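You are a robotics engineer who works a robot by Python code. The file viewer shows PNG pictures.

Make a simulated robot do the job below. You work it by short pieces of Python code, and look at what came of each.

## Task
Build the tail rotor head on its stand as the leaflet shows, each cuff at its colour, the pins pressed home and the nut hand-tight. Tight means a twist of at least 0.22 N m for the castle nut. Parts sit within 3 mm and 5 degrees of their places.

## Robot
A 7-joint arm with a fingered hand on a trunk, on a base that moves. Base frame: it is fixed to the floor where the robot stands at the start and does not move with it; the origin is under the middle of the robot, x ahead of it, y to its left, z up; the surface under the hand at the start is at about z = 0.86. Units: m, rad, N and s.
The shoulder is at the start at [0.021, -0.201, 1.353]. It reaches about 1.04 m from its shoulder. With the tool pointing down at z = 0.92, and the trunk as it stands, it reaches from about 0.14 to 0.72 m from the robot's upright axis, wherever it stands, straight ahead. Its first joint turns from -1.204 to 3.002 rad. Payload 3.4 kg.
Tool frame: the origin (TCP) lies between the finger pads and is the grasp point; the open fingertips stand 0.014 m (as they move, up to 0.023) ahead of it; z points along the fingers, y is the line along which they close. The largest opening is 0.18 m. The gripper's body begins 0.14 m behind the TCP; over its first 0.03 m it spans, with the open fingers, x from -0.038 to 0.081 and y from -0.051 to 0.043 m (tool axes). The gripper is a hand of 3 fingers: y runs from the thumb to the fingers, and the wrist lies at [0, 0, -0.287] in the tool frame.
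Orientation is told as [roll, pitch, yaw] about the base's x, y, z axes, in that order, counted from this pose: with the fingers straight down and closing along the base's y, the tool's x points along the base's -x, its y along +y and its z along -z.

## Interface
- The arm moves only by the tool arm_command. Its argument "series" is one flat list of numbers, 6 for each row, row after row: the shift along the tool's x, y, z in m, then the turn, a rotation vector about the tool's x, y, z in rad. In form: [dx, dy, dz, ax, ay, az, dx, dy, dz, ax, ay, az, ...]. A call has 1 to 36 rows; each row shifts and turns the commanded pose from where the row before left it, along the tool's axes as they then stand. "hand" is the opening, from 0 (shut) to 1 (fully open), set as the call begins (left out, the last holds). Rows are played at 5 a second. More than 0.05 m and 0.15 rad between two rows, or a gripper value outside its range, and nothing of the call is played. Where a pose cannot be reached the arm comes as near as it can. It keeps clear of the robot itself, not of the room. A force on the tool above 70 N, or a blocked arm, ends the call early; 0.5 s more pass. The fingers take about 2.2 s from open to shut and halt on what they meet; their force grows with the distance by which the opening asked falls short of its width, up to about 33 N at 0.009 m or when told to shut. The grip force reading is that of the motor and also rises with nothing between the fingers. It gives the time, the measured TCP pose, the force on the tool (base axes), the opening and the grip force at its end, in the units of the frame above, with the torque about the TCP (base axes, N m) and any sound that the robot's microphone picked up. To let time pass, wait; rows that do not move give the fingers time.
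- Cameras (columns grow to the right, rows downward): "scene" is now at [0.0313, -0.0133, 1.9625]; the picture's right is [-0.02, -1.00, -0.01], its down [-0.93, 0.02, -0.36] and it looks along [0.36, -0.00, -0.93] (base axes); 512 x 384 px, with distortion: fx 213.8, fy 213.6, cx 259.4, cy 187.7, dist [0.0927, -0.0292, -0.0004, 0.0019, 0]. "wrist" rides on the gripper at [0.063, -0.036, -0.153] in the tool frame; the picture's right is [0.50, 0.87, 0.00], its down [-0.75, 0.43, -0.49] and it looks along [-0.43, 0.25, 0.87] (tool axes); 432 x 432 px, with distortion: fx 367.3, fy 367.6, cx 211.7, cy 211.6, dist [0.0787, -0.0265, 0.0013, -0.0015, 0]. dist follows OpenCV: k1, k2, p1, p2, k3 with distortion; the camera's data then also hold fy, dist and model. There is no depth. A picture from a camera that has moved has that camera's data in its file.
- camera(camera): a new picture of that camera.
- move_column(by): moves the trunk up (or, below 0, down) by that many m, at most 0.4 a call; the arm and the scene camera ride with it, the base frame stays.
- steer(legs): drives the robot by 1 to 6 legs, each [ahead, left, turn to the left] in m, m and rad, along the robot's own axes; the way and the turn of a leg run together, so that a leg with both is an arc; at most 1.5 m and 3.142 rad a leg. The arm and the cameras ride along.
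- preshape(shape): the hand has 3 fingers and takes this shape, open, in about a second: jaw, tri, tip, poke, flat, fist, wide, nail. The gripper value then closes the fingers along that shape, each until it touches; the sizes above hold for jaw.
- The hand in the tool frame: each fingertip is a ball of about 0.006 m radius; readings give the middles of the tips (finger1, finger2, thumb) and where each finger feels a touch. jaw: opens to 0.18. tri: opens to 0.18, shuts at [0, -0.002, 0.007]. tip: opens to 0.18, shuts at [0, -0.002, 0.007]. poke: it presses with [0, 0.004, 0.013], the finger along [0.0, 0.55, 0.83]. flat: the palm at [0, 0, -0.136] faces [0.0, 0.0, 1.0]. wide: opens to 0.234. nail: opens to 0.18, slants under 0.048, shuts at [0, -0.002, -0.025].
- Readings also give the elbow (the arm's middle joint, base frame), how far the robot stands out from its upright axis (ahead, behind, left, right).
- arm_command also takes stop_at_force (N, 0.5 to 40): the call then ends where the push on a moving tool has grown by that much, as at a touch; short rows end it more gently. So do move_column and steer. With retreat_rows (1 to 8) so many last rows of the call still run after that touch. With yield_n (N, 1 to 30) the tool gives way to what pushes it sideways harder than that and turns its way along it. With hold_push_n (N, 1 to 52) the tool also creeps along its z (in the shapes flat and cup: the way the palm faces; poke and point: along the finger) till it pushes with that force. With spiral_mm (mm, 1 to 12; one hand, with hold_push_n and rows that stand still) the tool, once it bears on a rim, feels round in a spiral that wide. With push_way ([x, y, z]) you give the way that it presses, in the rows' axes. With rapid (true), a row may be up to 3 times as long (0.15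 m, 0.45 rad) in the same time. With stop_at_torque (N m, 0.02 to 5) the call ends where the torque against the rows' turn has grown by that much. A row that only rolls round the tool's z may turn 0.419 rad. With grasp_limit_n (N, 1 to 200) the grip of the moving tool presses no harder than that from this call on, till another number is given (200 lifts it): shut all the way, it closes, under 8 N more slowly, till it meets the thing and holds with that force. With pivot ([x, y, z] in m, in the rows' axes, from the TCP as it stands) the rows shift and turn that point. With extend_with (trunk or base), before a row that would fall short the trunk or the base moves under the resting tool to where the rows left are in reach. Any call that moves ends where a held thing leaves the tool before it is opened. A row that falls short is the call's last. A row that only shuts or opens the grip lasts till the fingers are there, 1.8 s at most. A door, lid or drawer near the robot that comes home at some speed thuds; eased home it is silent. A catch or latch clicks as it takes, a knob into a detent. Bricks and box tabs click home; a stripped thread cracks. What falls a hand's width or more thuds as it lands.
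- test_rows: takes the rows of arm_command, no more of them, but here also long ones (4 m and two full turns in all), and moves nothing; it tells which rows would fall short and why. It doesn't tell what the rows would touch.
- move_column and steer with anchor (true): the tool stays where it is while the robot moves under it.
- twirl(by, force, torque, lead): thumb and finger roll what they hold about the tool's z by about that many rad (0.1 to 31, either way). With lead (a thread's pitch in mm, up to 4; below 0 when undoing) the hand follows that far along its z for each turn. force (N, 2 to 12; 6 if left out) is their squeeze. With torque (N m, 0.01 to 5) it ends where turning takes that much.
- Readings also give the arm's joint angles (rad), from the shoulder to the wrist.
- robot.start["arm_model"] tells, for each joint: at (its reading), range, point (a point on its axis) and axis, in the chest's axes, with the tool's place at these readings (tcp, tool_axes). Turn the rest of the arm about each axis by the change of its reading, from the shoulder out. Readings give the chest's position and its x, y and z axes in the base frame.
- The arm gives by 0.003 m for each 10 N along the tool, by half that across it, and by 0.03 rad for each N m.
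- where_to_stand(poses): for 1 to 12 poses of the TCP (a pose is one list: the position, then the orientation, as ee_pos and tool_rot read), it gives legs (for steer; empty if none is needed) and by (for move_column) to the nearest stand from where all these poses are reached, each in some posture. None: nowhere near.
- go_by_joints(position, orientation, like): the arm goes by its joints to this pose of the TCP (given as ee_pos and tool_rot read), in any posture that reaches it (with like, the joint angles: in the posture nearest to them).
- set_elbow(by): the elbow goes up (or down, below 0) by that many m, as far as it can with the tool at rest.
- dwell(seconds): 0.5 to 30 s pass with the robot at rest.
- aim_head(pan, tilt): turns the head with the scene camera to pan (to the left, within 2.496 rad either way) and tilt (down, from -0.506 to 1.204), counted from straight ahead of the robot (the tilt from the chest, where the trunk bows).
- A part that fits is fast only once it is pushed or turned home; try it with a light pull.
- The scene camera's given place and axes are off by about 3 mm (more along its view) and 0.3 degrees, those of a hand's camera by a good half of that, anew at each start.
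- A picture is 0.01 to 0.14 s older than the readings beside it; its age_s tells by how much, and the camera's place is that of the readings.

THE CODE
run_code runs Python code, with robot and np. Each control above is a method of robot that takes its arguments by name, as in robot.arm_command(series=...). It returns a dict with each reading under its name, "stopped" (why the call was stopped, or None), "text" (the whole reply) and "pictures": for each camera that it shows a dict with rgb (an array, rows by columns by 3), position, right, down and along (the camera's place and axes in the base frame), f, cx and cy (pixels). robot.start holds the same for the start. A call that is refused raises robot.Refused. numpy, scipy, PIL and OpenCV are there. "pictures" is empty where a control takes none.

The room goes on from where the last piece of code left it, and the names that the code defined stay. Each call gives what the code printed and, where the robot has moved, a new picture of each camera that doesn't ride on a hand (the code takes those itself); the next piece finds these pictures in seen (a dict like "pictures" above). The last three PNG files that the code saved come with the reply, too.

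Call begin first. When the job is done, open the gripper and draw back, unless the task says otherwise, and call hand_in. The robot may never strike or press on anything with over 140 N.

Request:
begin()

```text
The code runs in /workdir/runs/start0.
t: 0.0
ee_pos: [0.3471, -0.5363, 1.1583]
tool_rot: [-0.001, 0.003, 0.001]
force: [-0.9, 0.7, -0.3]
ft_torque: [0.02, 0.0, 0.01]
grip_width: 0.1797
gripper_force: 0.0
shape: jaw
fingertips: [[0.0832, 0.0483, 0.0073], [-0.0833, 0.0481, 0.007], [-0.0005, -0.0962, 0.0073]]
joint angles: [1.119, 1.758, -0.888, 2.143, 1.761, -1.724, -1.143]
elbow: [-0.0111, -0.5822, 1.3907]
trunk travel left (down, up): [-0.458, 0.084]
robot x, y, heading: [0.0004, -0.0016, 0.0]
stands out: [0.441, 0.257, 0.236, 0.665]
chest position: [0.0023, -0.0084, 1.3514]
chest axes: [[1.0, 0.0, -0.0048], [0.0, 1.0, 0.0063], [0.0048, -0.0063, 1.0]]
head pan, tilt: [-0.016, 1.201]
at 0 s; pictures: scene
```

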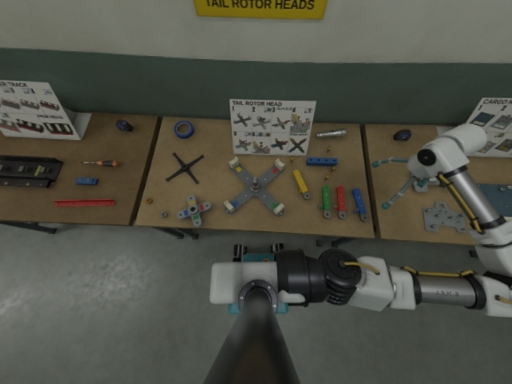

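```python
import numpy as np, cv2
from PIL import Image
print({k:(v if k!='pictures' else None) for k,v in robot.start.items()})
r=robot.camera(camera='scene'); p=r['pictures']['scene']
print({k:v for k,v in p.items() if k!='rgb'})
im=Image.fromarray(p['rgb']); im.crop((130,80,390,250)).resize((1560,1020),Image.LANCZOS).save('a.png')
r=robot.camera(camera='wrist'); w=r['pictures']['wrist']
print({k:v for k,v in w.items() if k!='rgb'})
Image.fromarray(w['rgb']).resize((864,864),Image.LANCZOS).save('b.png')
```

```text
{'stopped': None, 'text': 't: 0.0\nee_pos: [0.3471, -0.5363, 1.1583]\ntool_rot: [-0.001, 0.003, 0.001]\nforce: [-0.9, 0.7, -0.3]\nft_torque: [0.02, 0.0, 0.01]\ngrip_width: 0.1797\ngripper_force: 0.0\nshape: jaw\nfingertips: [[0.0832, 0.0483, 0.0073], [-0.0833, 0.0481, 0.007], [-0.0005, -0.0962, 0.0073]]\njoint angles: [1.119, 1.758, -0.888, 2.143, 1.761, -1.724, -1.143]\nelbow: [-0.0111, -0.5822, 1.3907]\ntrunk travel left (down, up): [-0.458, 0.084]\nrobot x, y, heading: [0.0004, -0.0016, 0.0]\nstands out: [0.441, 0.257, 0.236, 0.665]\nchest position: [0.0023, -0.0084, 1.3514]\nchest axes: [[1.0, 0.0, -0.0048], [0.0, 1.0, 0.0063], [0.0048, -0.0063, 1.0]]\nhead pan, tilt: [-0.016, 1.201]', 't': 0.0, 'ee_pos': [0.3471, -0.5363, 1.1583], 'tool_rot': [-0.001, 0.003, 0.001], 'force': [-0.9, 0.7, -0.3], 'ft_torque': [0.02, 0.0, 0.01], 'grip_width': 0.1797, 'gripper_force': 0.0, 'shape': 'jaw', 'fingertips': [[0.0832, 0.0483, 0.0073], [-0.0833, 0.0481, 0.007], [-0.0005, -0.0962, 0.0073]], 'joint angles': [1.119, 1.758, -0.888, 2.143, 1.761, -1.724, -1.143], 'elbow': [-0.0111, -0.5822, 1.3907], 'trunk travel left (down, up)': [-0.458, 0.084], 'robot x, y, heading': [0.0004, -0.0016, 0.0], 'stands out': [0.441, 0.257, 0.236, 0.665], 'chest position': [0.0023, -0.0084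, 1.3514], 'chest axes': [[1.0, 0.0, -0.0048], [0.0, 1.0, 0.0063], [0.0048, -0.0063, 1.0]], 'head pan, tilt': [-0.016, 1.201], 'pictures': None, 'arm_model': {'at': [1.11928, 1.7579, -0.8889, 2.14344, 1.76156, -1.72386, -1.14406], 'range': [[-1.15192, 2.96706], [-0.40143, 2.56563], [-2.56563, 2.56563], [0.03491, 2.51327], [-2.86234, 2.86234], [-2.00713, 2.00713], [-3.00197, 3.00197]], 'point': [[0.0186, -0.1175, 0.0013], [0.0186, -0.1925, 0.0018], [-0.0007, -0.3058, 0.0119], [-0.015, -0.5749, 0.0429], [0.0993, -0.5571, 0.0666], [0.3439, -0.518, 0.1041], [0.3442, -0.5187, 0.0491]], 'axis': [[0.0, -1.0, 0.0063], [-0.4354, -0.0056, -0.9002], [-0.1674, -0.982, 0.0871], [-0.2195, 0.1233, 0.9678], [0.8985, 0.412, 0.1513], [0.4148, -0.9098, 0.014], [0.0048, -0.0132, -0.9999]], 'slides': [False, False, False, False, False, False, False], 'tcp': [0.3453, -0.5218, -0.1831], 'tool_axes': [[-1.0, -0.001, -0.0048], [-0.0009, 0.9999, -0.0132], [0.0048, -0.0132, -0.9999]]}}
{'position': array([ 0.0313, -0.0133,  1.9625]), 'right': array([-0.0166, -0.9998, -0.0063]), 'down': array([-0.9323,  0.0177, -0.3613]), 'along': array([ 3.613e-01, -1.000e-04, -9.324e-01]), 'f': 213.8, 'cx': 259.4, 'cy': 187.7, 'fy': 213.6, 'dist': array([ 0.0927, -0.0292, -0.0004,  0.0019,  0.    ]), 'model': 'radial', 'age_s': 0.098}
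{'position': array([ 0.2867, -0.573 ,  1.3133]), 'right': array([-5.011e-01,  8.653e-01, -5.000e-04]), 'down': array([0.7538, 0.4368, 0.4909]), 'along': array([ 0.4251,  0.2457, -0.8711]), 'f': 367.3, 'cx': 211.7, 'cy': 211.6, 'fy': 367.6, 'dist': array([ 0.0787, -0.0265,  0.0013, -0.0015,  0.    ]), 'model': 'radial', 'age_s': 0.116}
at 0 s; pictures: a.png, b.png
```

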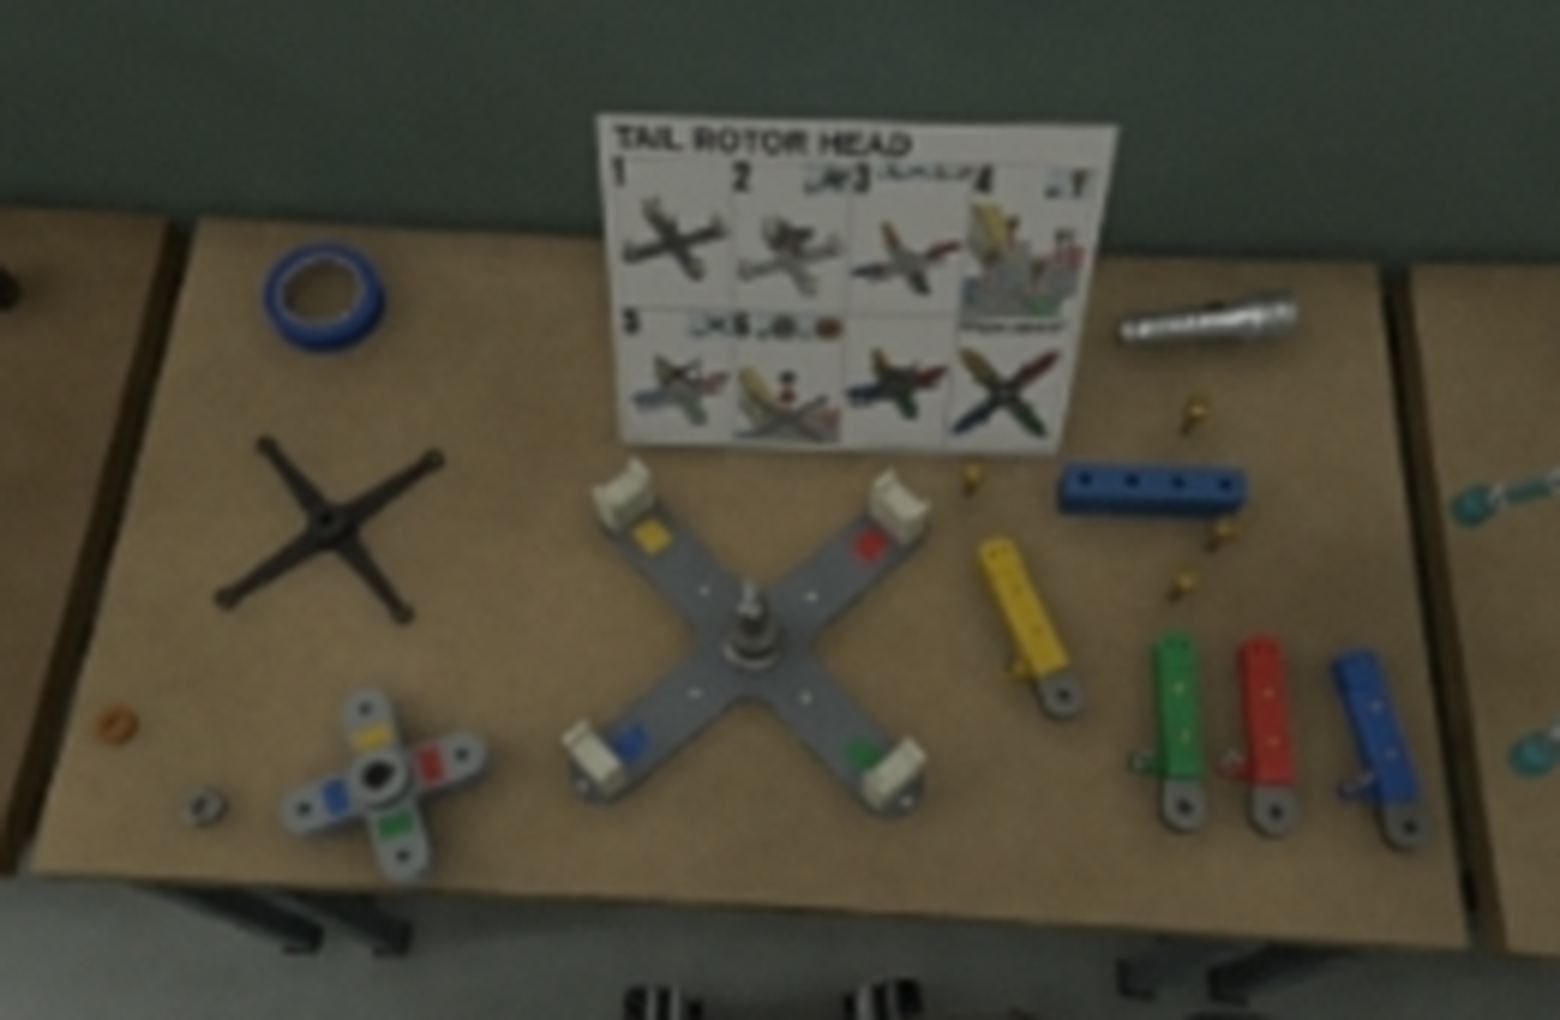

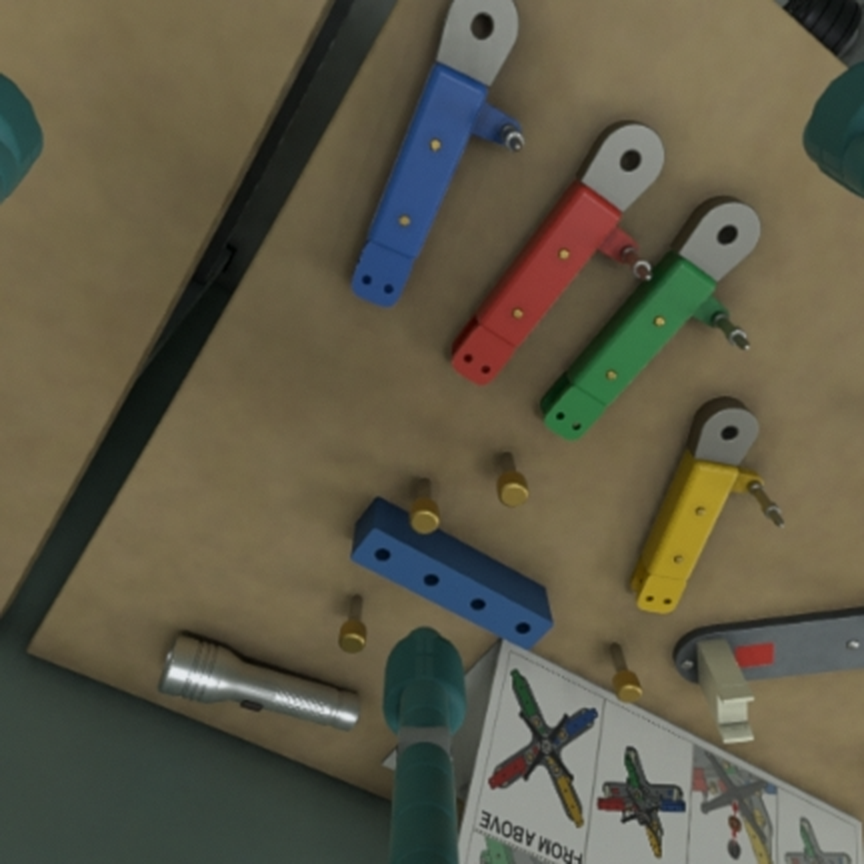

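```python
from scipy.spatial.transform import Rotation as Rot
np.set_printoptions(precision=4,suppress=True,linewidth=160)
R0=np.diag([-1.,1,-1])
def rpy2R(r): return Rot.from_euler('xyz',r).as_matrix()@R0
def R2rpy(R): return Rot.from_matrix(R@R0).as_euler('xyz')
def Kmat(p): return np.array([[p['f'],0,p['cx']],[0,p['fy'],p['cy']],[0,0,1.]])
def Rc(p):
    M=np.array([p['right'],p['down'],p['along']]).T
    U,S,Vt=np.linalg.svd(M); return U@Vt
def ray(p,uv):
    n=cv2.undistortPoints(np.array([[uv]],float),Kmat(p),np.array(p['dist'],float))[0,0]
    d=Rc(p)@np.array([n[0],n[1],1]); return d/np.linalg.norm(d)
def onz(p,uv,z):
    d=ray(p,uv); o=np.array(p['position']); return o+d*(z-o[2])/d[2]
def proj(p,X):
    X=np.atleast_2d(np.array(X,float)); Xc=(X-np.array(p['position']))@Rc(p)
    uv,_=cv2.projectPoints(Xc,np.zeros(3),np.zeros(3),Kmat(p),np.array(p['dist'],float)); return uv[:,0,:]
def tri(obs):
    A=np.zeros((3,3));b=np.zeros(3)
    for p,uv in obs:
        d=ray(p,uv);M=np.eye(3)-np.outer(d,d);A+=M;b+=M@np.array(p['position'])
    X=np.linalg.solve(A,b)
    return X,[np.round(proj(p,X)[0]-np.array(uv),1).tolist() for p,uv in obs]
def sc(u,v): return (130+(u+.5)/6-.5,80+(v+.5)/6-.5)
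for n,uv in dict(stand=(750,645),hub=(380,785),spider=(330,522),nut=(115,725),washer=(203,806),yel=(1062,693),grn=(1184,805),red=(1275,810),blu=(1408,826),leafL=(622,443),leafR=(1058,452),edgeL=(30,872),edgeR=(1465,943),back=(800,240)).items():
    print(n,onz(p,sc(*uv),0.86))
for n,a,b in [('yel',(1062,693),(729,432)),('grn',(1184,805),(727,234)),('red',(1275,810),(630,160)),('blu',(1408,826),(482,26)),('pin',(1197,408),(352,638)),('pin',(1226,530),(425,520)),('pin',(1184,580),(513,492)),('pin',(973,472),(628,690))]:
    print(n,tri([(p,sc(*a)),(w,((b[0]+.5)/2-.5,(b[1]+.5)/2-.5))]))
```

```text
stand [0.4627 0.0132 0.86  ]
hub [0.3364 0.3399 0.86  ]
spider [0.5959 0.4114 0.86  ]
nut [0.397  0.5767 0.86  ]
washer [0.3213 0.4897 0.86  ]
yel [ 0.4107 -0.2683  0.86  ]
grn [ 0.306  -0.3628  0.86  ]
red [ 0.3007 -0.4392  0.86  ]
blu [ 0.2858 -0.5471  0.86  ]
leafL [0.6778 0.1368 0.86  ]
leafR [ 0.6583 -0.2876  0.86  ]
edgeL [0.2678 0.6236 0.86  ]
edgeR [ 0.188  -0.5725  0.86  ]
back [ 0.9145 -0.0427  0.86  ]
yel (array([ 0.4039, -0.2651,  0.8741]), [[0.0, 0.3], [-0.6, 1.2]])
grn (array([ 0.3009, -0.3584,  0.8748]), [[0.1, 0.3], [-0.5, 1.2]])
red (array([ 0.2959, -0.4338,  0.8748]), [[0.1, 0.2], [-0.4, 1.2]])
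blu (array([ 0.2819, -0.5411,  0.8732]), [[0.1, 0.2], [-0.1, 1.0]])
pin (array([ 0.6778, -0.4103,  0.9013]), [[-0.0, 0.0], [-0.1, 0.1]])
pin (array([ 0.5498, -0.4191,  0.905 ]), [[0.1, -0.2], [0.5, -0.8]])
pin (array([ 0.5031, -0.3774,  0.8999]), [[0.0, -0.2], [0.3, -0.5]])
pin (array([ 0.6147, -0.1968,  0.9031]), [[-0.0, 0.0], [-0.0, 0.0]])
at 0 s; pictures: none, as the robot has not moved
```

```python
S={'r':r}
def upd(r):
    S['r']=r; return r
def pose(r=None):
    r=r or S['r']; return np.array(r['ee_pos']),rpy2R(r['tool_rot'])
def brief(r=None):
    r=r or S['r']
    print('t',r['t'],'pos',r['ee_pos'],'rot',r['tool_rot'],'F',r['force'],'T',r['ft_torque'],'w',r['grip_width'],'gf',r['gripper_force'],'stop',r['stopped'])
def mkrows(p0,Ra,p1,Rb,step=0.04,astep=0.12,n=None):
    rv=Rot.from_matrix(Ra.T@Rb).as_rotvec(); d=np.array(p1)-p0
    n=n or max(1,int(np.ceil(max(np.linalg.norm(d)/step,np.linalg.norm(rv)/astep))))
    rows=[];R=Ra.copy();dR=Rot.from_rotvec(rv/n).as_matrix()
    for i in range(n):
        rows.append(list(R.T@d/n)+list(rv/n));R=R@dR
    return rows
def flat(rows): return [float(x) for r_ in rows for x in r_]
def cmd(rows,**k):
    return upd(robot.arm_command(series=flat(rows),**k))
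def goto(p1,Rb=None,step=0.04,astep=0.12,test=True,**k):
    p0,Ra=pose()
    if Rb is None: Rb=Ra
    rows=mkrows(p0,Ra,p1,Rb,step,astep)
    for i in range(0,len(rows),36):
        r=cmd(rows[i:i+36],**k)
        if r['stopped']: print('STOPPED',r['stopped']); break
    return r
def trial(p1,Rb=None):
    p0,Ra=pose()
    if Rb is None: Rb=Ra
    t=robot.test_rows(series=flat(mkrows(p0,Ra,p1,Rb,0.08,0.25)));print(t['text']);return t
def Ryaw(y): return rpy2R([0,0,y])
PICS={}
def snap(name,cam='wrist',scale=2,rot180=False,save=True):
    r=robot.camera(camera=cam); p=r['pictures'][cam]
    if 'ee_pos' in r: upd(r)
    p=dict(p);p['pose']=pose();p['tips']=S['r'].get('fingertips');PICS[name]=p
    if save:
        im=Image.fromarray(p['rgb']); im=im.resize((im.width*scale,im.height*scale),Image.LANCZOS)
        if rot180: im=im.rotate(180)
        im.save(name+'.png')
    return p
print(r.keys()); print(r['text'])
pt,Rt=pose(robot.start)
cam_t=Rt.T@(np.array(w['position'])-pt); cam_R=Rt.T@Rc(w); print(cam_t,cam_R)
def campose(cpos,target,downhint):
    a=np.array(target,float)-cpos;a/=np.linalg.norm(a)
    d=np.array(downhint,float);d=d-a*(a@d);d/=np.linalg.norm(d);rr=np.cross(d,a)
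    R=np.array([rr,d,a]).T@cam_R.T
    return np.array(cpos)-R@cam_t,R
upd(robot.start)
P,R=campose(np.array([0.42,-0.075,1.28]),[0.74,-0.075,1.0],[1,0,0]);print(P,R2rpy(R))
t=trial(P,R)
```

```text
dict_keys(['stopped', 'text', 'taken', 'pictures'])
taken
[ 0.0609 -0.0368 -0.1548] [[ 0.5003 -0.7527 -0.4279]
 [ 0.8659  0.4355  0.2461]
 [ 0.0011 -0.4937  0.8697]]
[ 0.5382 -0.0734  1.1573] [ 0.1737 -0.2887 -0.549 ]
every row is in reach
fingertips at the last pose, as now bent (base frame): [[0.495, 0.011, 1.138], [0.631, -0.072, 1.186], [0.495, -0.155, 1.138]]
at 0 s; pictures: scene
```

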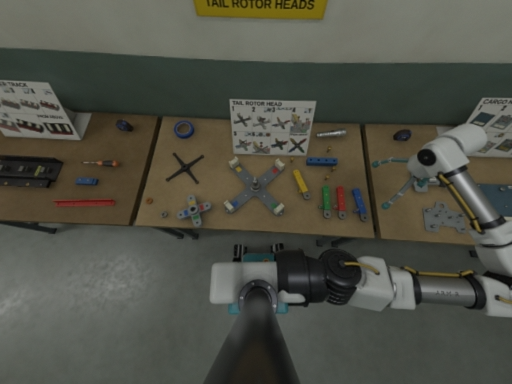

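```python
r=goto(P,R);brief()
snap('leaf0',scale=3,rot180=True)
```

```text
t 4.0 pos [0.5408, -0.0699, 1.1588] rot [0.171, -0.289, -0.541] F [-0.4, 0.1, 0.4] T [-0.01, -0.02, 0.02] w 0.1797 gf 0.1 stop None
at 4 s; pictures: scene, leaf0.png
```

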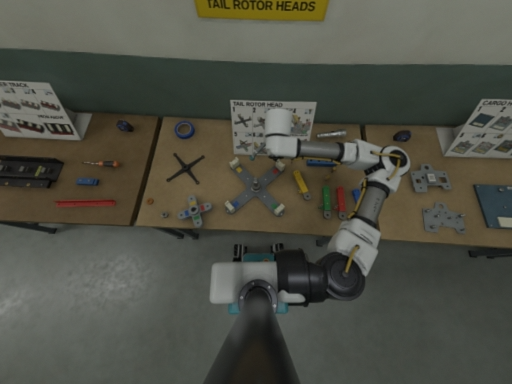

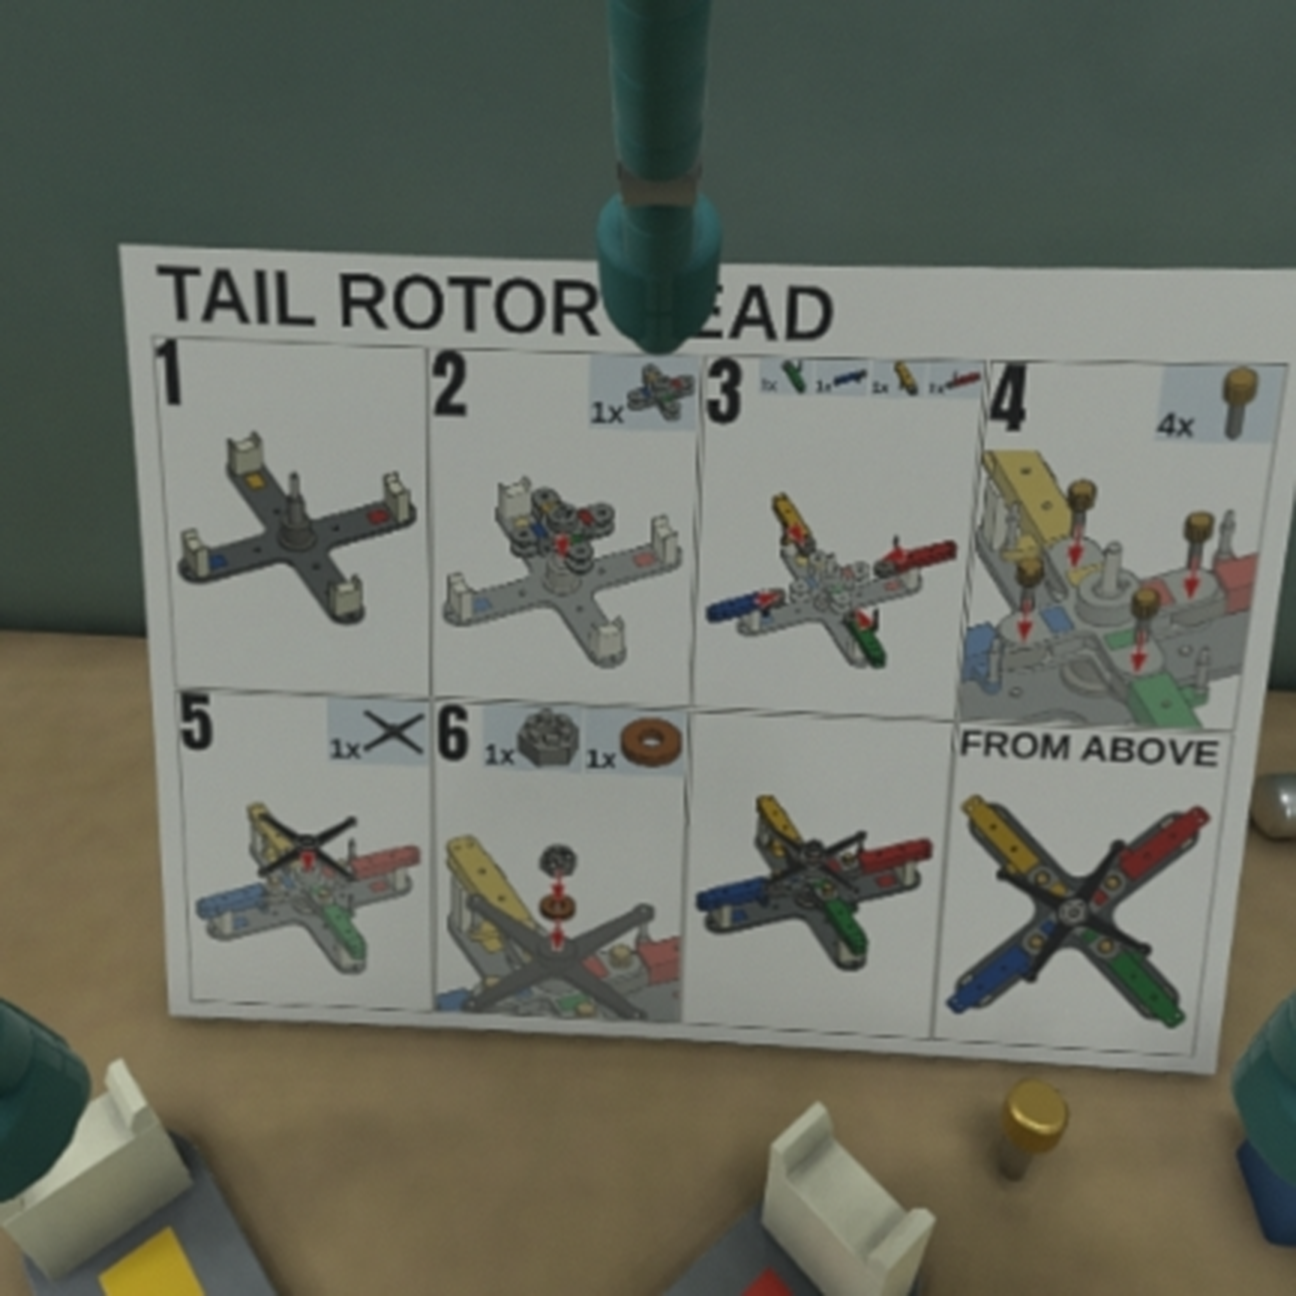

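```python
L=PICS['leaf0']
def un(u,v,s=3,rot=True,N=432):
    a=np.array([(u+.5)/s-.5,(v+.5)/s-.5])
    return tuple(N-1-a) if rot else tuple(a)
for a,b in [((598,114),(120,245)),((622,443),(170,1016)),((1058,452),(1216,1073))]:
    print(tri([(p,sc(*a)),(L,un(*b))]))
print(S['r']['text'])
```

```text
(array([0.8312, 0.1286, 1.1223]), [[-0.1, 0.1], [-0.6, 0.4]])
(array([0.6783, 0.1372, 0.8573]), [[-0.0, 0.2], [-0.2, 0.8]])
(array([ 0.65  , -0.2847,  0.8699]), [[-0.0, 0.4], [0.2, 2.2]])
t: 4.0
ee_pos: [0.5408, -0.0699, 1.1588]
tool_rot: [0.171, -0.289, -0.541]
force: [-0.4, 0.1, 0.4]
ft_torque: [-0.01, -0.02, 0.02]
grip_width: 0.1797
gripper_force: 0.1
shape: jaw
fingertips: [[0.0832, 0.0483, 0.0073], [-0.0833, 0.0481, 0.007], [-0.0005, -0.0962, 0.0073]]
joint angles: [1.485, 0.649, -1.318, 2.218, 1.288, -1.761, 0.447]
elbow: [0.3442, -0.4089, 1.3389]
joints allow a turn about the tool's z of: [2.618, -3.491]
trunk travel left (down, up): [-0.458, 0.084]
robot x, y, heading: [0.0004, -0.0014, 0.0]
stands out: [0.642, 0.256, 0.237, 0.488]
chest position: [0.0044, -0.0047, 1.3579]
chest axes: [[1.0, 0.0001, -0.0061], [0.0, 1.0, 0.0033], [0.0061, -0.0033, 1.0]]
head pan, tilt: [-0.016, 1.201]
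at 4 s; pictures: none, as the robot has not moved
```

```python
Rl=R.copy()
def camto(c,R): return np.array(c)-R@cam_t
goto(camto([0.55,0.0,1.21],Rl),Rl);brief();snap('leaf1',scale=3,rot180=True)
goto(camto([0.545,-0.17,1.21],Rl),Rl);brief();snap('leaf2',scale=3,rot180=True)
```

```text
t 5.5 pos [0.6678, -0.0011, 1.0899] rot [0.175, -0.288, -0.554] F [0.0, 0.5, -0.1] T [-0.01, -0.01, 0.01] w 0.1797 gf 0.1 stop None
t 7.1 pos [0.6611, -0.168, 1.0884] rot [0.177, -0.289, -0.553] F [0.4, 0.5, 0.5] T [0.0, -0.01, 0.0] w 0.1797 gf 0.1 stop None
at 7 s; pictures: scene, leaf1.png, leaf2.png
```

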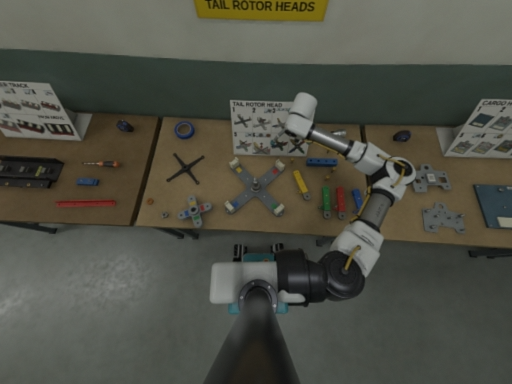

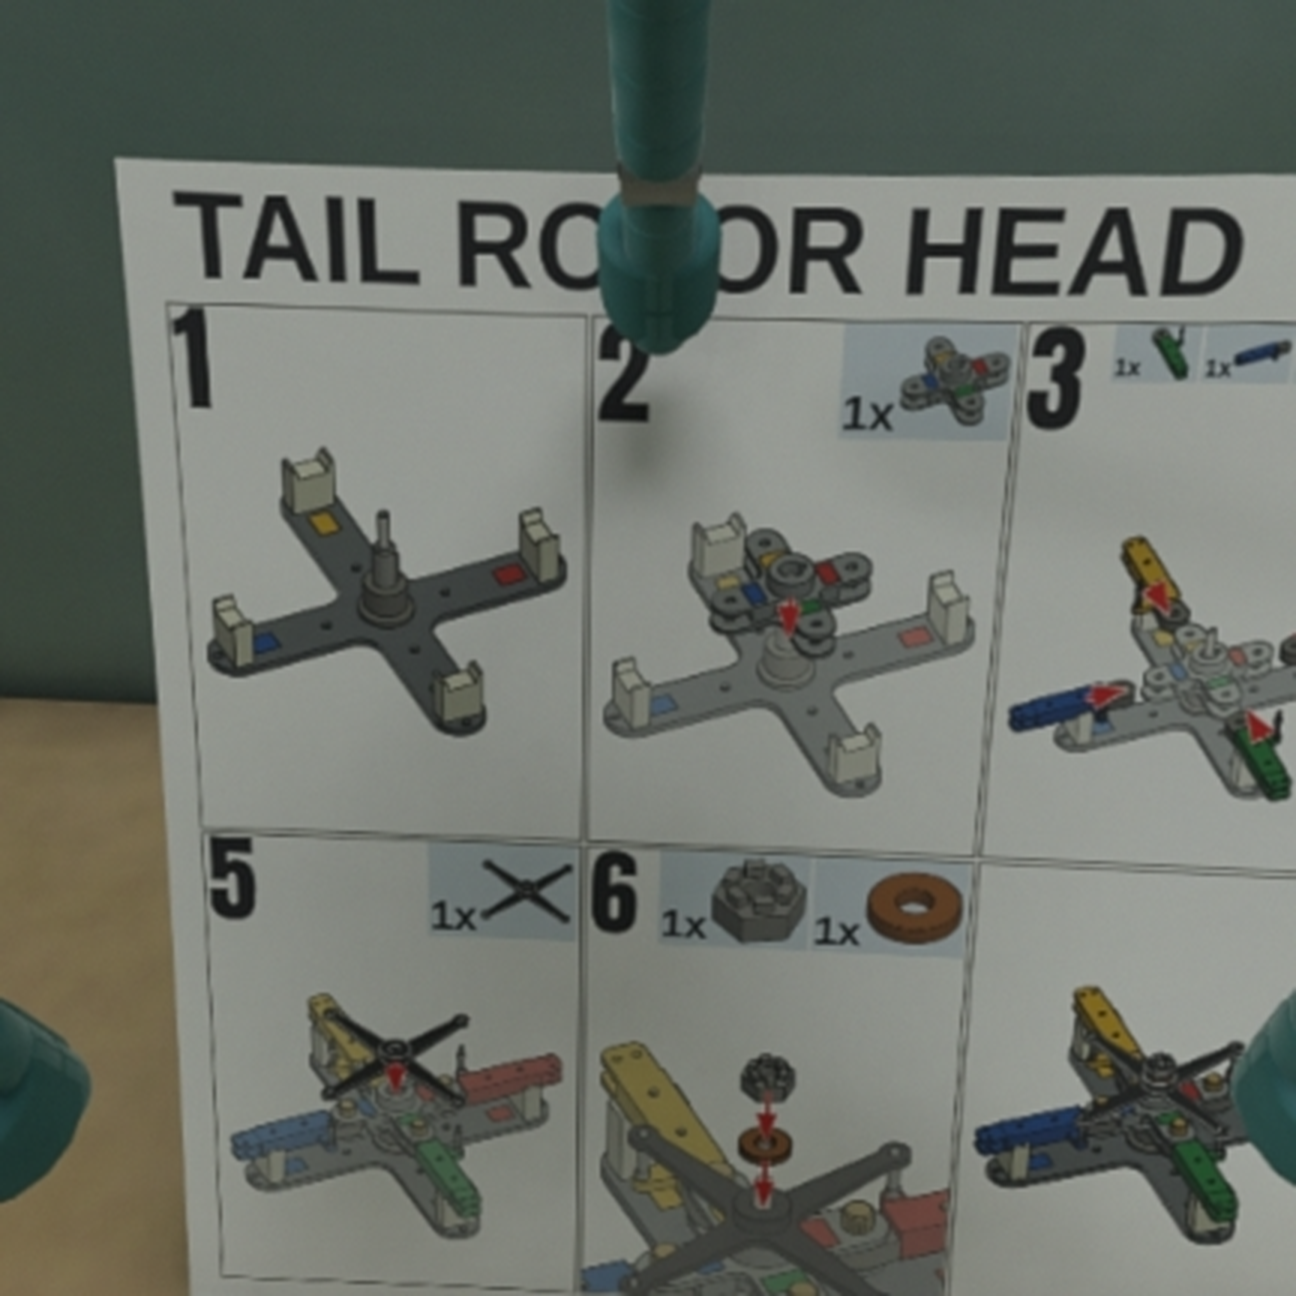

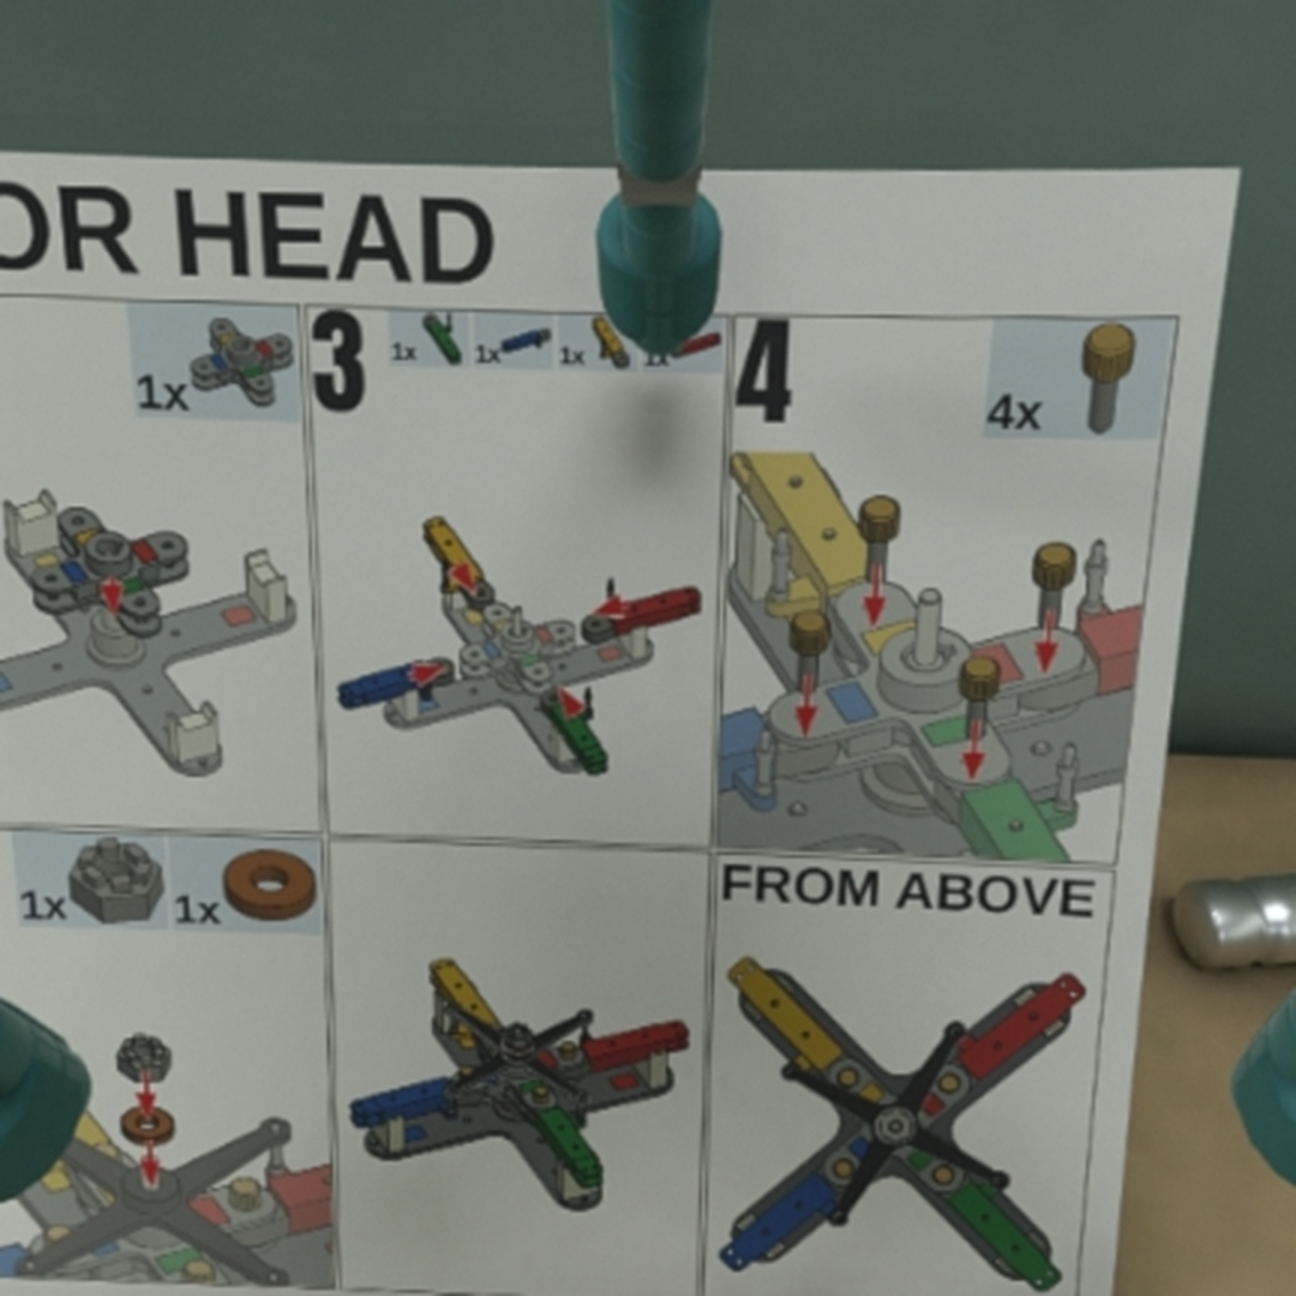

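```python
for k in ['leaf0','leaf1','leaf2']:
    q=PICS[k];pt,Rt=q['pose'];print(Rt.T@(np.array(q['position'])-pt),Rot.from_matrix(cam_R.T@Rt.T@Rc(q)).as_rotvec())
goto([0.52,-0.1,1.13],Rl)
C=np.array([0.455,0.013,0.9])
R=Ryaw(-np.pi/6)
goto([0.36,0.013,1.10],R);brief();snap('st0',scale=3,rot180=True)
P,R=campose(np.array([0.45,0.013,1.27]),C,[1,0,0]);print(P,R2rpy(R));trial(P,R)
```

```text
[ 0.0637 -0.035  -0.1529] [-0.0021 -0.0012  0.0048]
[ 0.0622 -0.035  -0.1528] [0.0025 0.0001 0.0012]
[ 0.0637 -0.0357 -0.1526] [ 0.0016 -0.0008  0.0017]
t 10.2 pos [0.3605, 0.0127, 1.1003] rot [-0.004, -0.002, -0.521] F [0.0, -0.3, 0.4] T [0.02, 0.03, -0.04] w 0.1797 gf 0.0 stop None
[0.4378 0.0146 1.1001] [-0.2676  0.4309 -0.5831]
every row is in reach
fingertips at the last pose, as now bent (base frame): [[0.393, 0.099, 1.117], [0.519, 0.016, 1.048], [0.393, -0.068, 1.117]]
at 10 s; pictures: scene, st0.png
```

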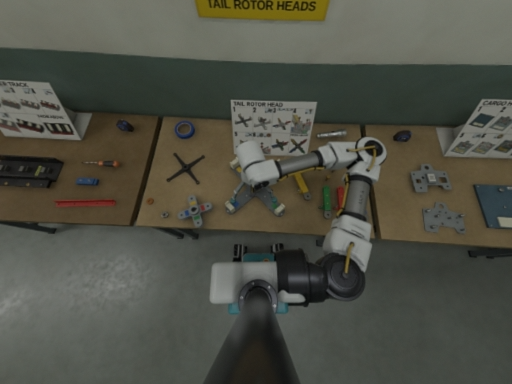

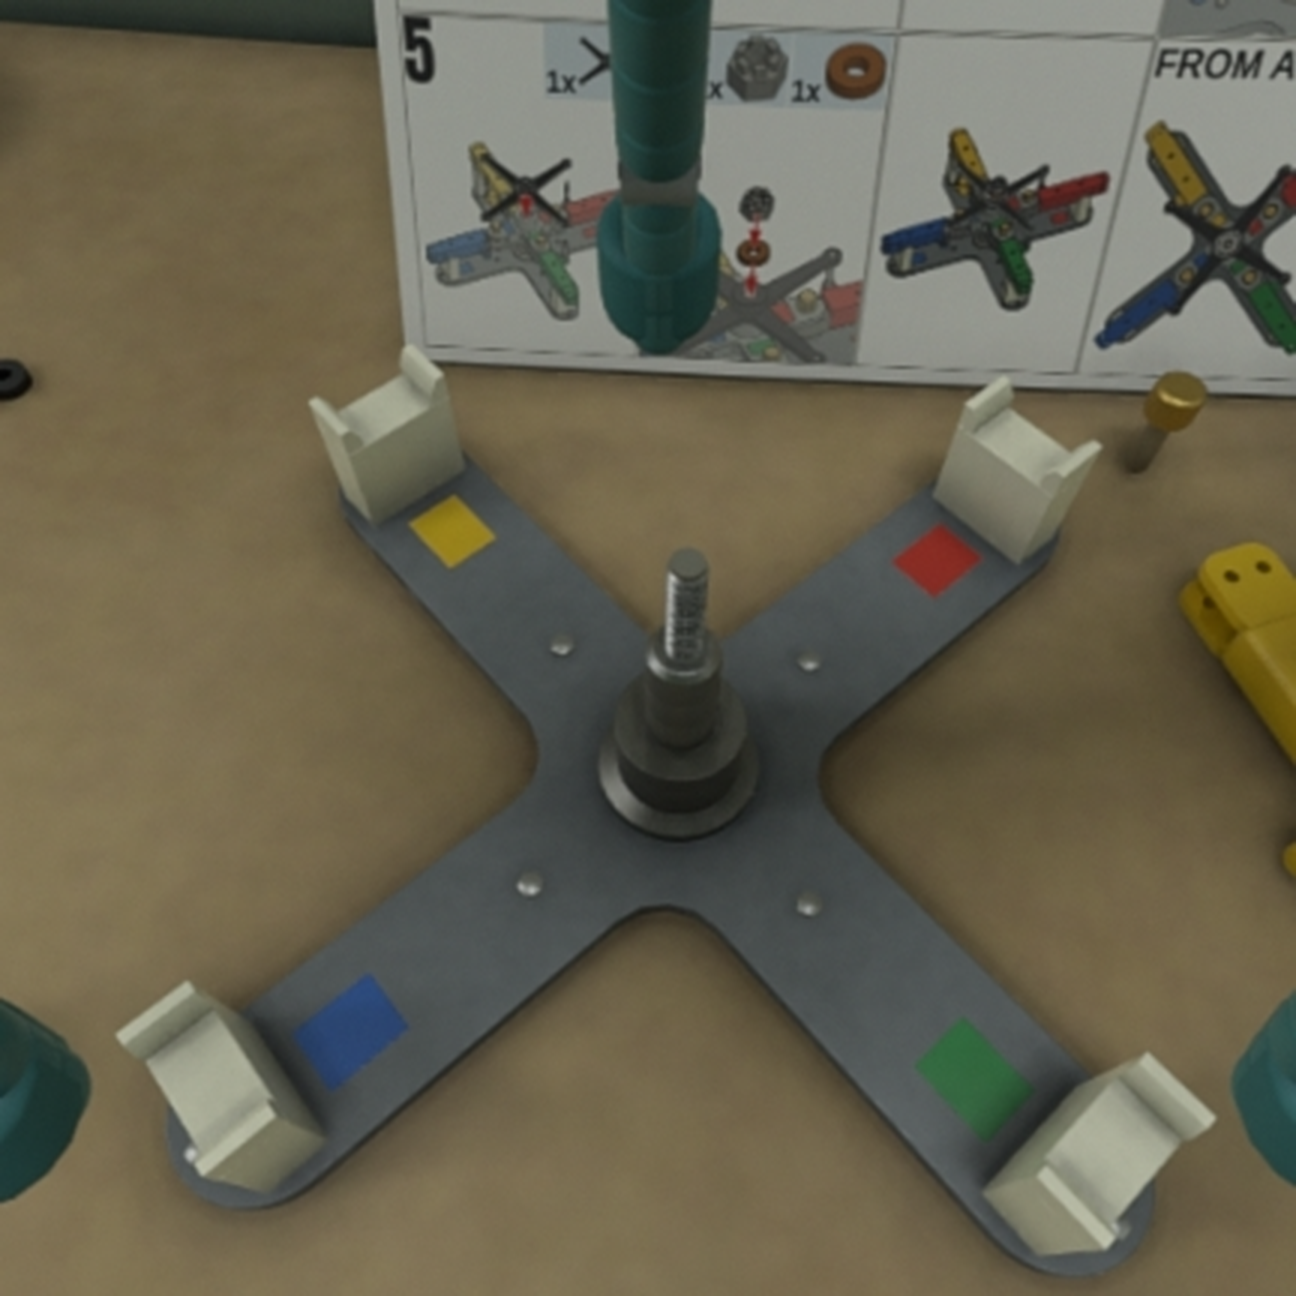

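```python
goto(P,R);brief();snap('st1',scale=3,rot180=True)
def look(target,az,dist=0.33,tilt=None):
    # tool vertical; camera looks along azimuth az
    R=Ryaw(az-np.pi/6); a=R@cam_R[:,2]
    return np.array(target)-a*dist-R@cam_t,R
P,R=look(C,np.pi/2,0.38);print(P);t=trial(P,R)
goto(P,R);brief();snap('st2',scale=3,rot180=True)
P,R=look(C,-np.pi/2,0.38);print(P);t=trial(P,R)
```

```text
t 11.8 pos [0.4384, 0.0152, 1.1003] rot [-0.265, 0.438, -0.577] F [0.5, 0.0, 0.2] T [0.0, 0.0, 0.02] w 0.1797 gf 0.2 stop None
[ 0.4533 -0.1035  1.0757]
every row is in reach
fingertips at the last pose, as now bent (base frame): [[0.37, -0.151, 1.07], [0.453, -0.007, 1.069], [0.536, -0.151, 1.07]]
t 15.2 pos [0.4536, -0.1025, 1.0777] rot [-0.004, 0.003, 1.046] F [-0.1, -0.1, 1.0] T [-0.01, -0.02, -0.05] w 0.1797 gf 0.1 stop None
[0.4567 0.1295 1.0757]
every row is in reach
fingertips at the last pose, as now bent (base frame): [[0.54, 0.177, 1.068], [0.457, 0.033, 1.068], [0.373, 0.177, 1.067]]
at 15 s; pictures: scene, st1.png, st2.png
```

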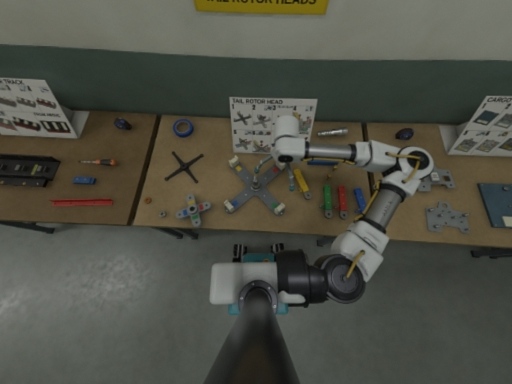

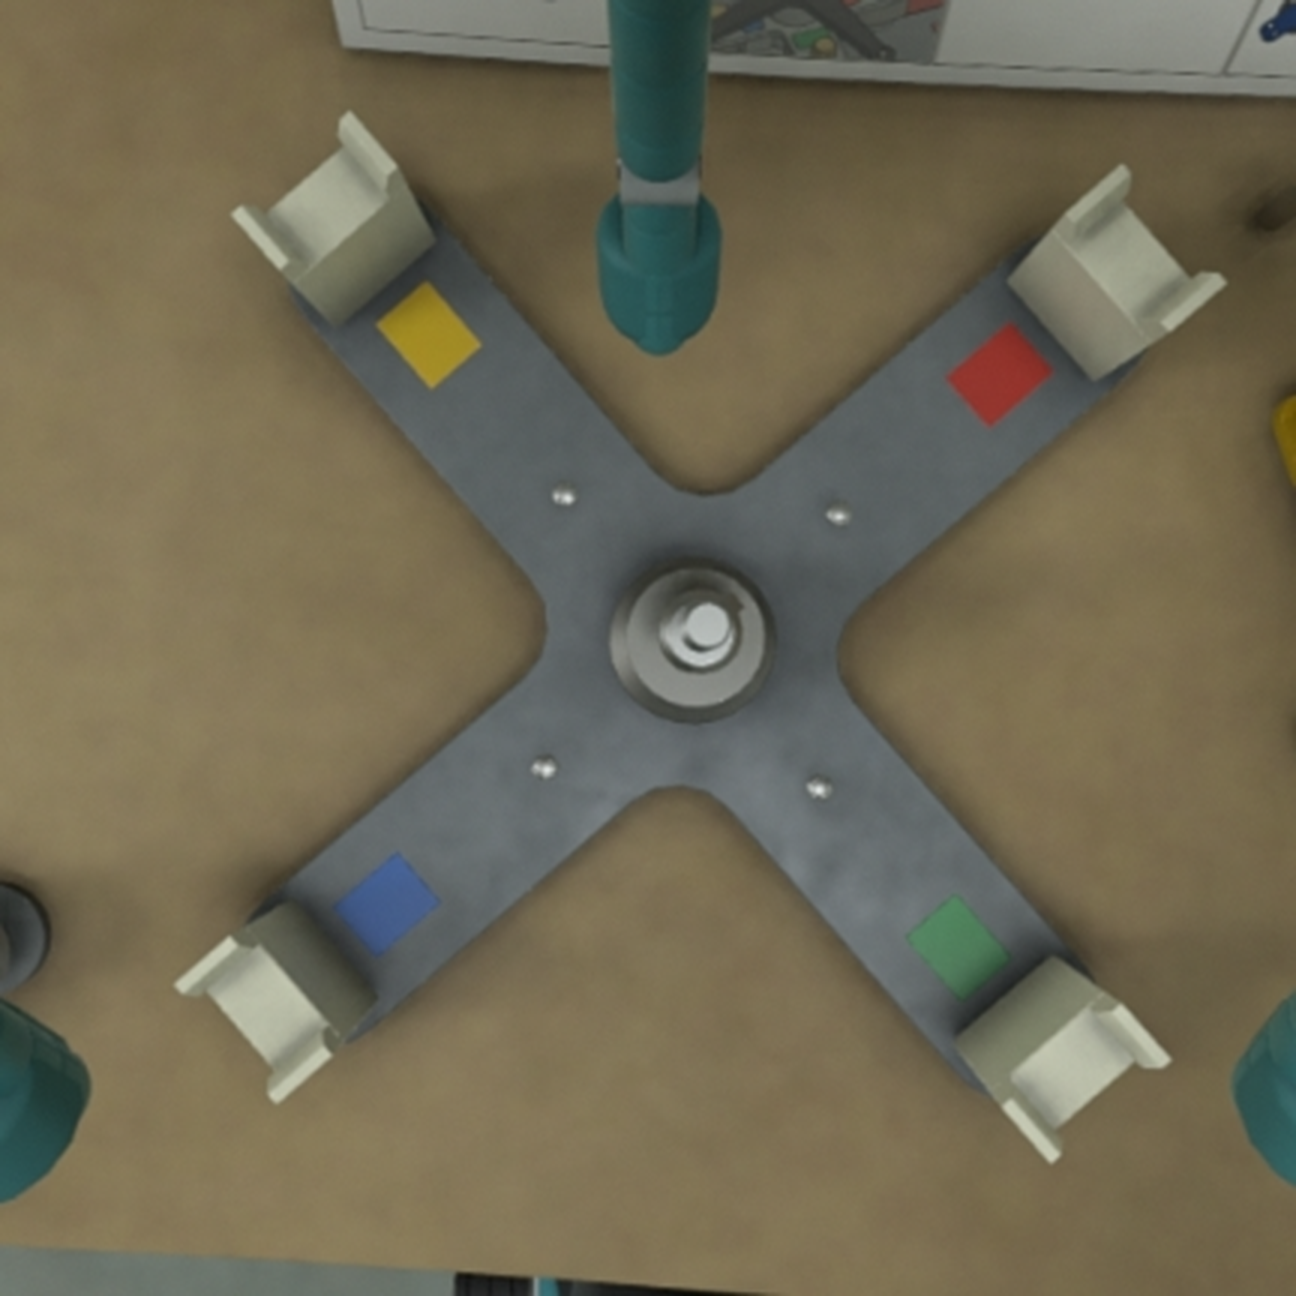

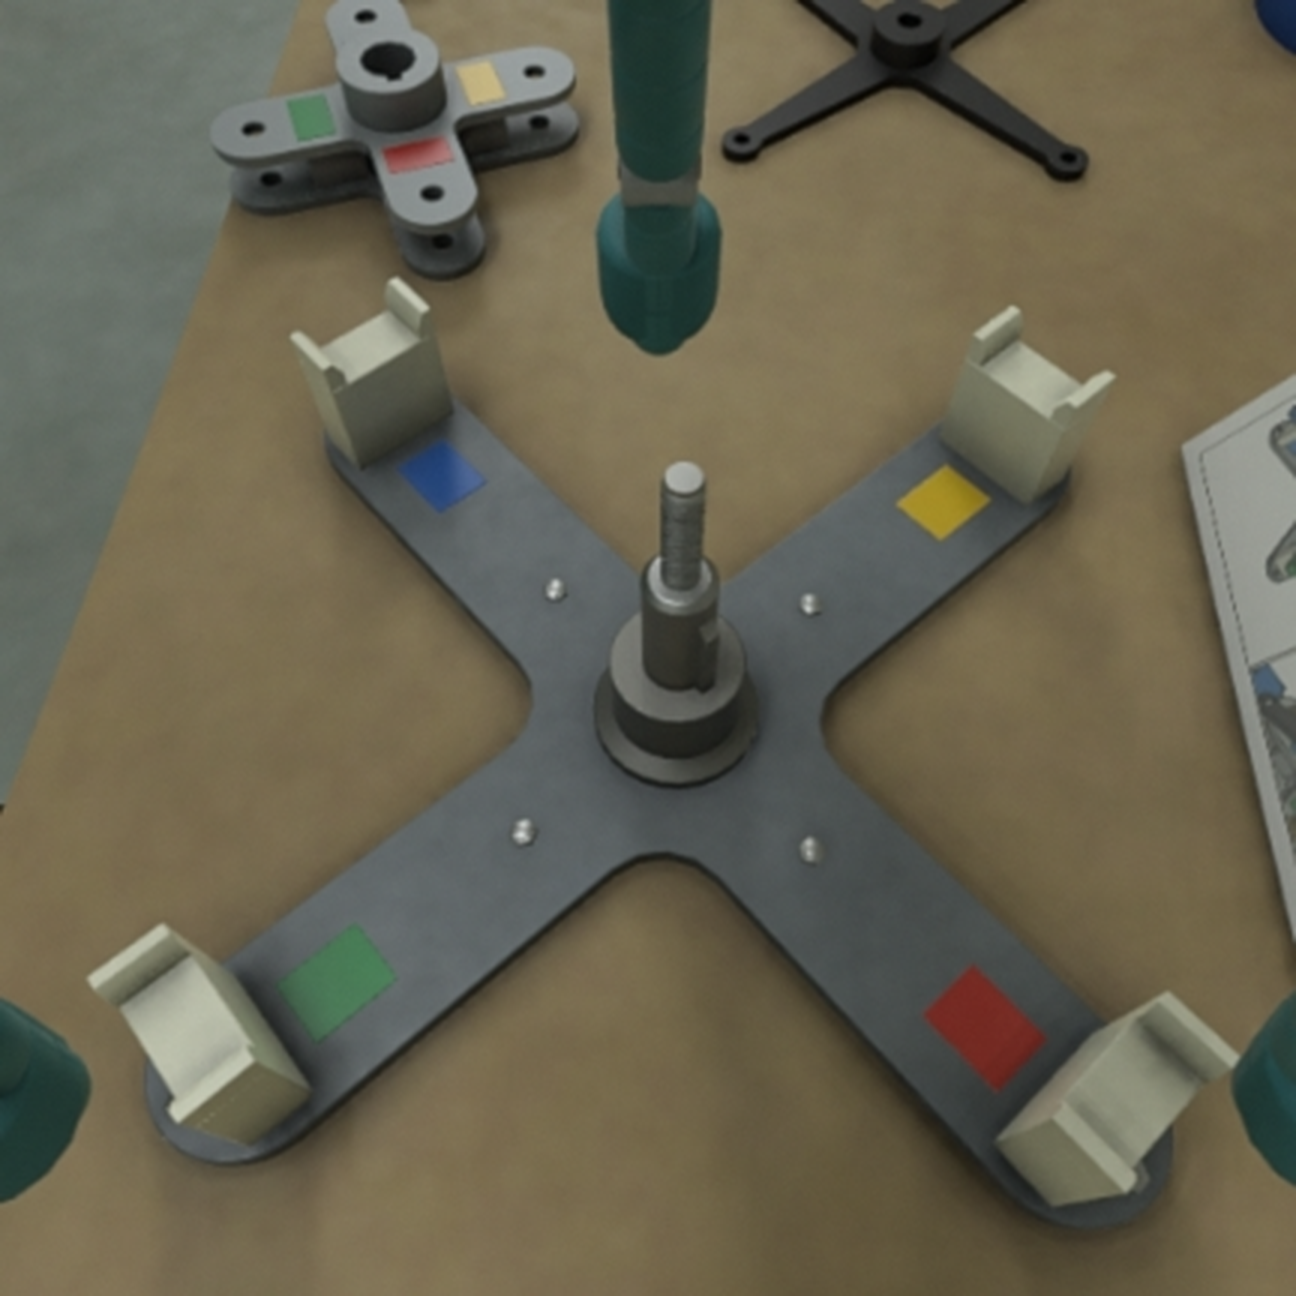

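```python
print(S['r']['text'])
P,R=look(C,0,0.40);goto(P,R);brief();snap('st3',scale=3,rot180=True,save=False)
P,R=look(C,-np.pi/2,0.38);goto(P,R);brief();snap('st4',scale=3,rot180=True)
print(S['r']['text'])
P,R=look(C,-np.pi*0.8,0.40);t=trial(P,R)
```

```text
t: 15.2
ee_pos: [0.4536, -0.1025, 1.0777]
tool_rot: [-0.004, 0.003, 1.046]
force: [-0.1, -0.1, 1.0]
ft_torque: [-0.01, -0.02, -0.05]
grip_width: 0.1797
gripper_force: 0.1
shape: jaw
fingertips: [[0.0832, 0.0483, 0.0073], [-0.0833, 0.0481, 0.007], [-0.0005, -0.0962, 0.0073]]
joint angles: [1.618, 0.756, -1.525, 2.246, 1.637, -1.618, -1.124]
elbow: [0.3214, -0.4395, 1.3513]
joints allow a turn about the tool's z of: [4.014, -1.745]
trunk travel left (down, up): [-0.463, 0.079]
robot x, y, heading: [0.0003, -0.0016, 0.0]
stands out: [0.547, 0.256, 0.236, 0.516]
chest position: [0.005, -0.0047, 1.336]
chest axes: [[1.0, 0.0, -0.0086], [0.0, 1.0, 0.0043], [0.0086, -0.0043, 1.0]]
head pan, tilt: [-0.016, 1.201]
t 18.6 pos [0.3283, 0.0138, 1.0913] rot [0.002, -0.004, -0.525] F [-0.4, 0.2, 0.4] T [0.01, -0.04, -0.02] w 0.1797 gf 0.0 stop None
t 21.9 pos [0.4575, 0.1323, 1.0767] rot [-0.005, -0.004, -2.094] F [0.4, 0.0, 0.3] T [0.01, -0.01, -0.01] w 0.1797 gf 0.0 stop None
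t: 21.9
ee_pos: [0.4575, 0.1323, 1.0767]
tool_rot: [-0.005, -0.004, -2.094]
force: [0.4, 0.0, 0.3]
ft_torque: [0.01, -0.01, -0.01]
grip_width: 0.1797
gripper_force: 0.0
shape: jaw
fingertips: [[0.0832, 0.0483, 0.0073], [-0.0833, 0.0481, 0.007], [-0.0005, -0.0962, 0.0073]]
joint angles: [1.679, 0.161, -1.609, 1.871, 1.665, -1.522, 2.225]
elbow: [0.4066, -0.2334, 1.3803]
joints allow a turn about the tool's z of: [0.698, -5.236]
trunk travel left (down, up): [-0.45, 0.092]
robot x, y, heading: [0.0004, -0.0016, 0.0]
stands out: [0.55, 0.256, 0.237, 0.293]
chest position: [0.0066, -0.0017, 1.3417]
chest axes: [[1.0, 0.0, -0.0083], [0.0001, 1.0, 0.0014], [0.0083, -0.0014, 1.0]]
head pan, tilt: [-0.016, 1.201]
every row is in reach
fingertips at the last pose, as now bent (base frame): [[0.645, 0.045, 1.086], [0.48, 0.027, 1.085], [0.547, 0.179, 1.086]]
at 22 s; pictures: scene, st4.png
```

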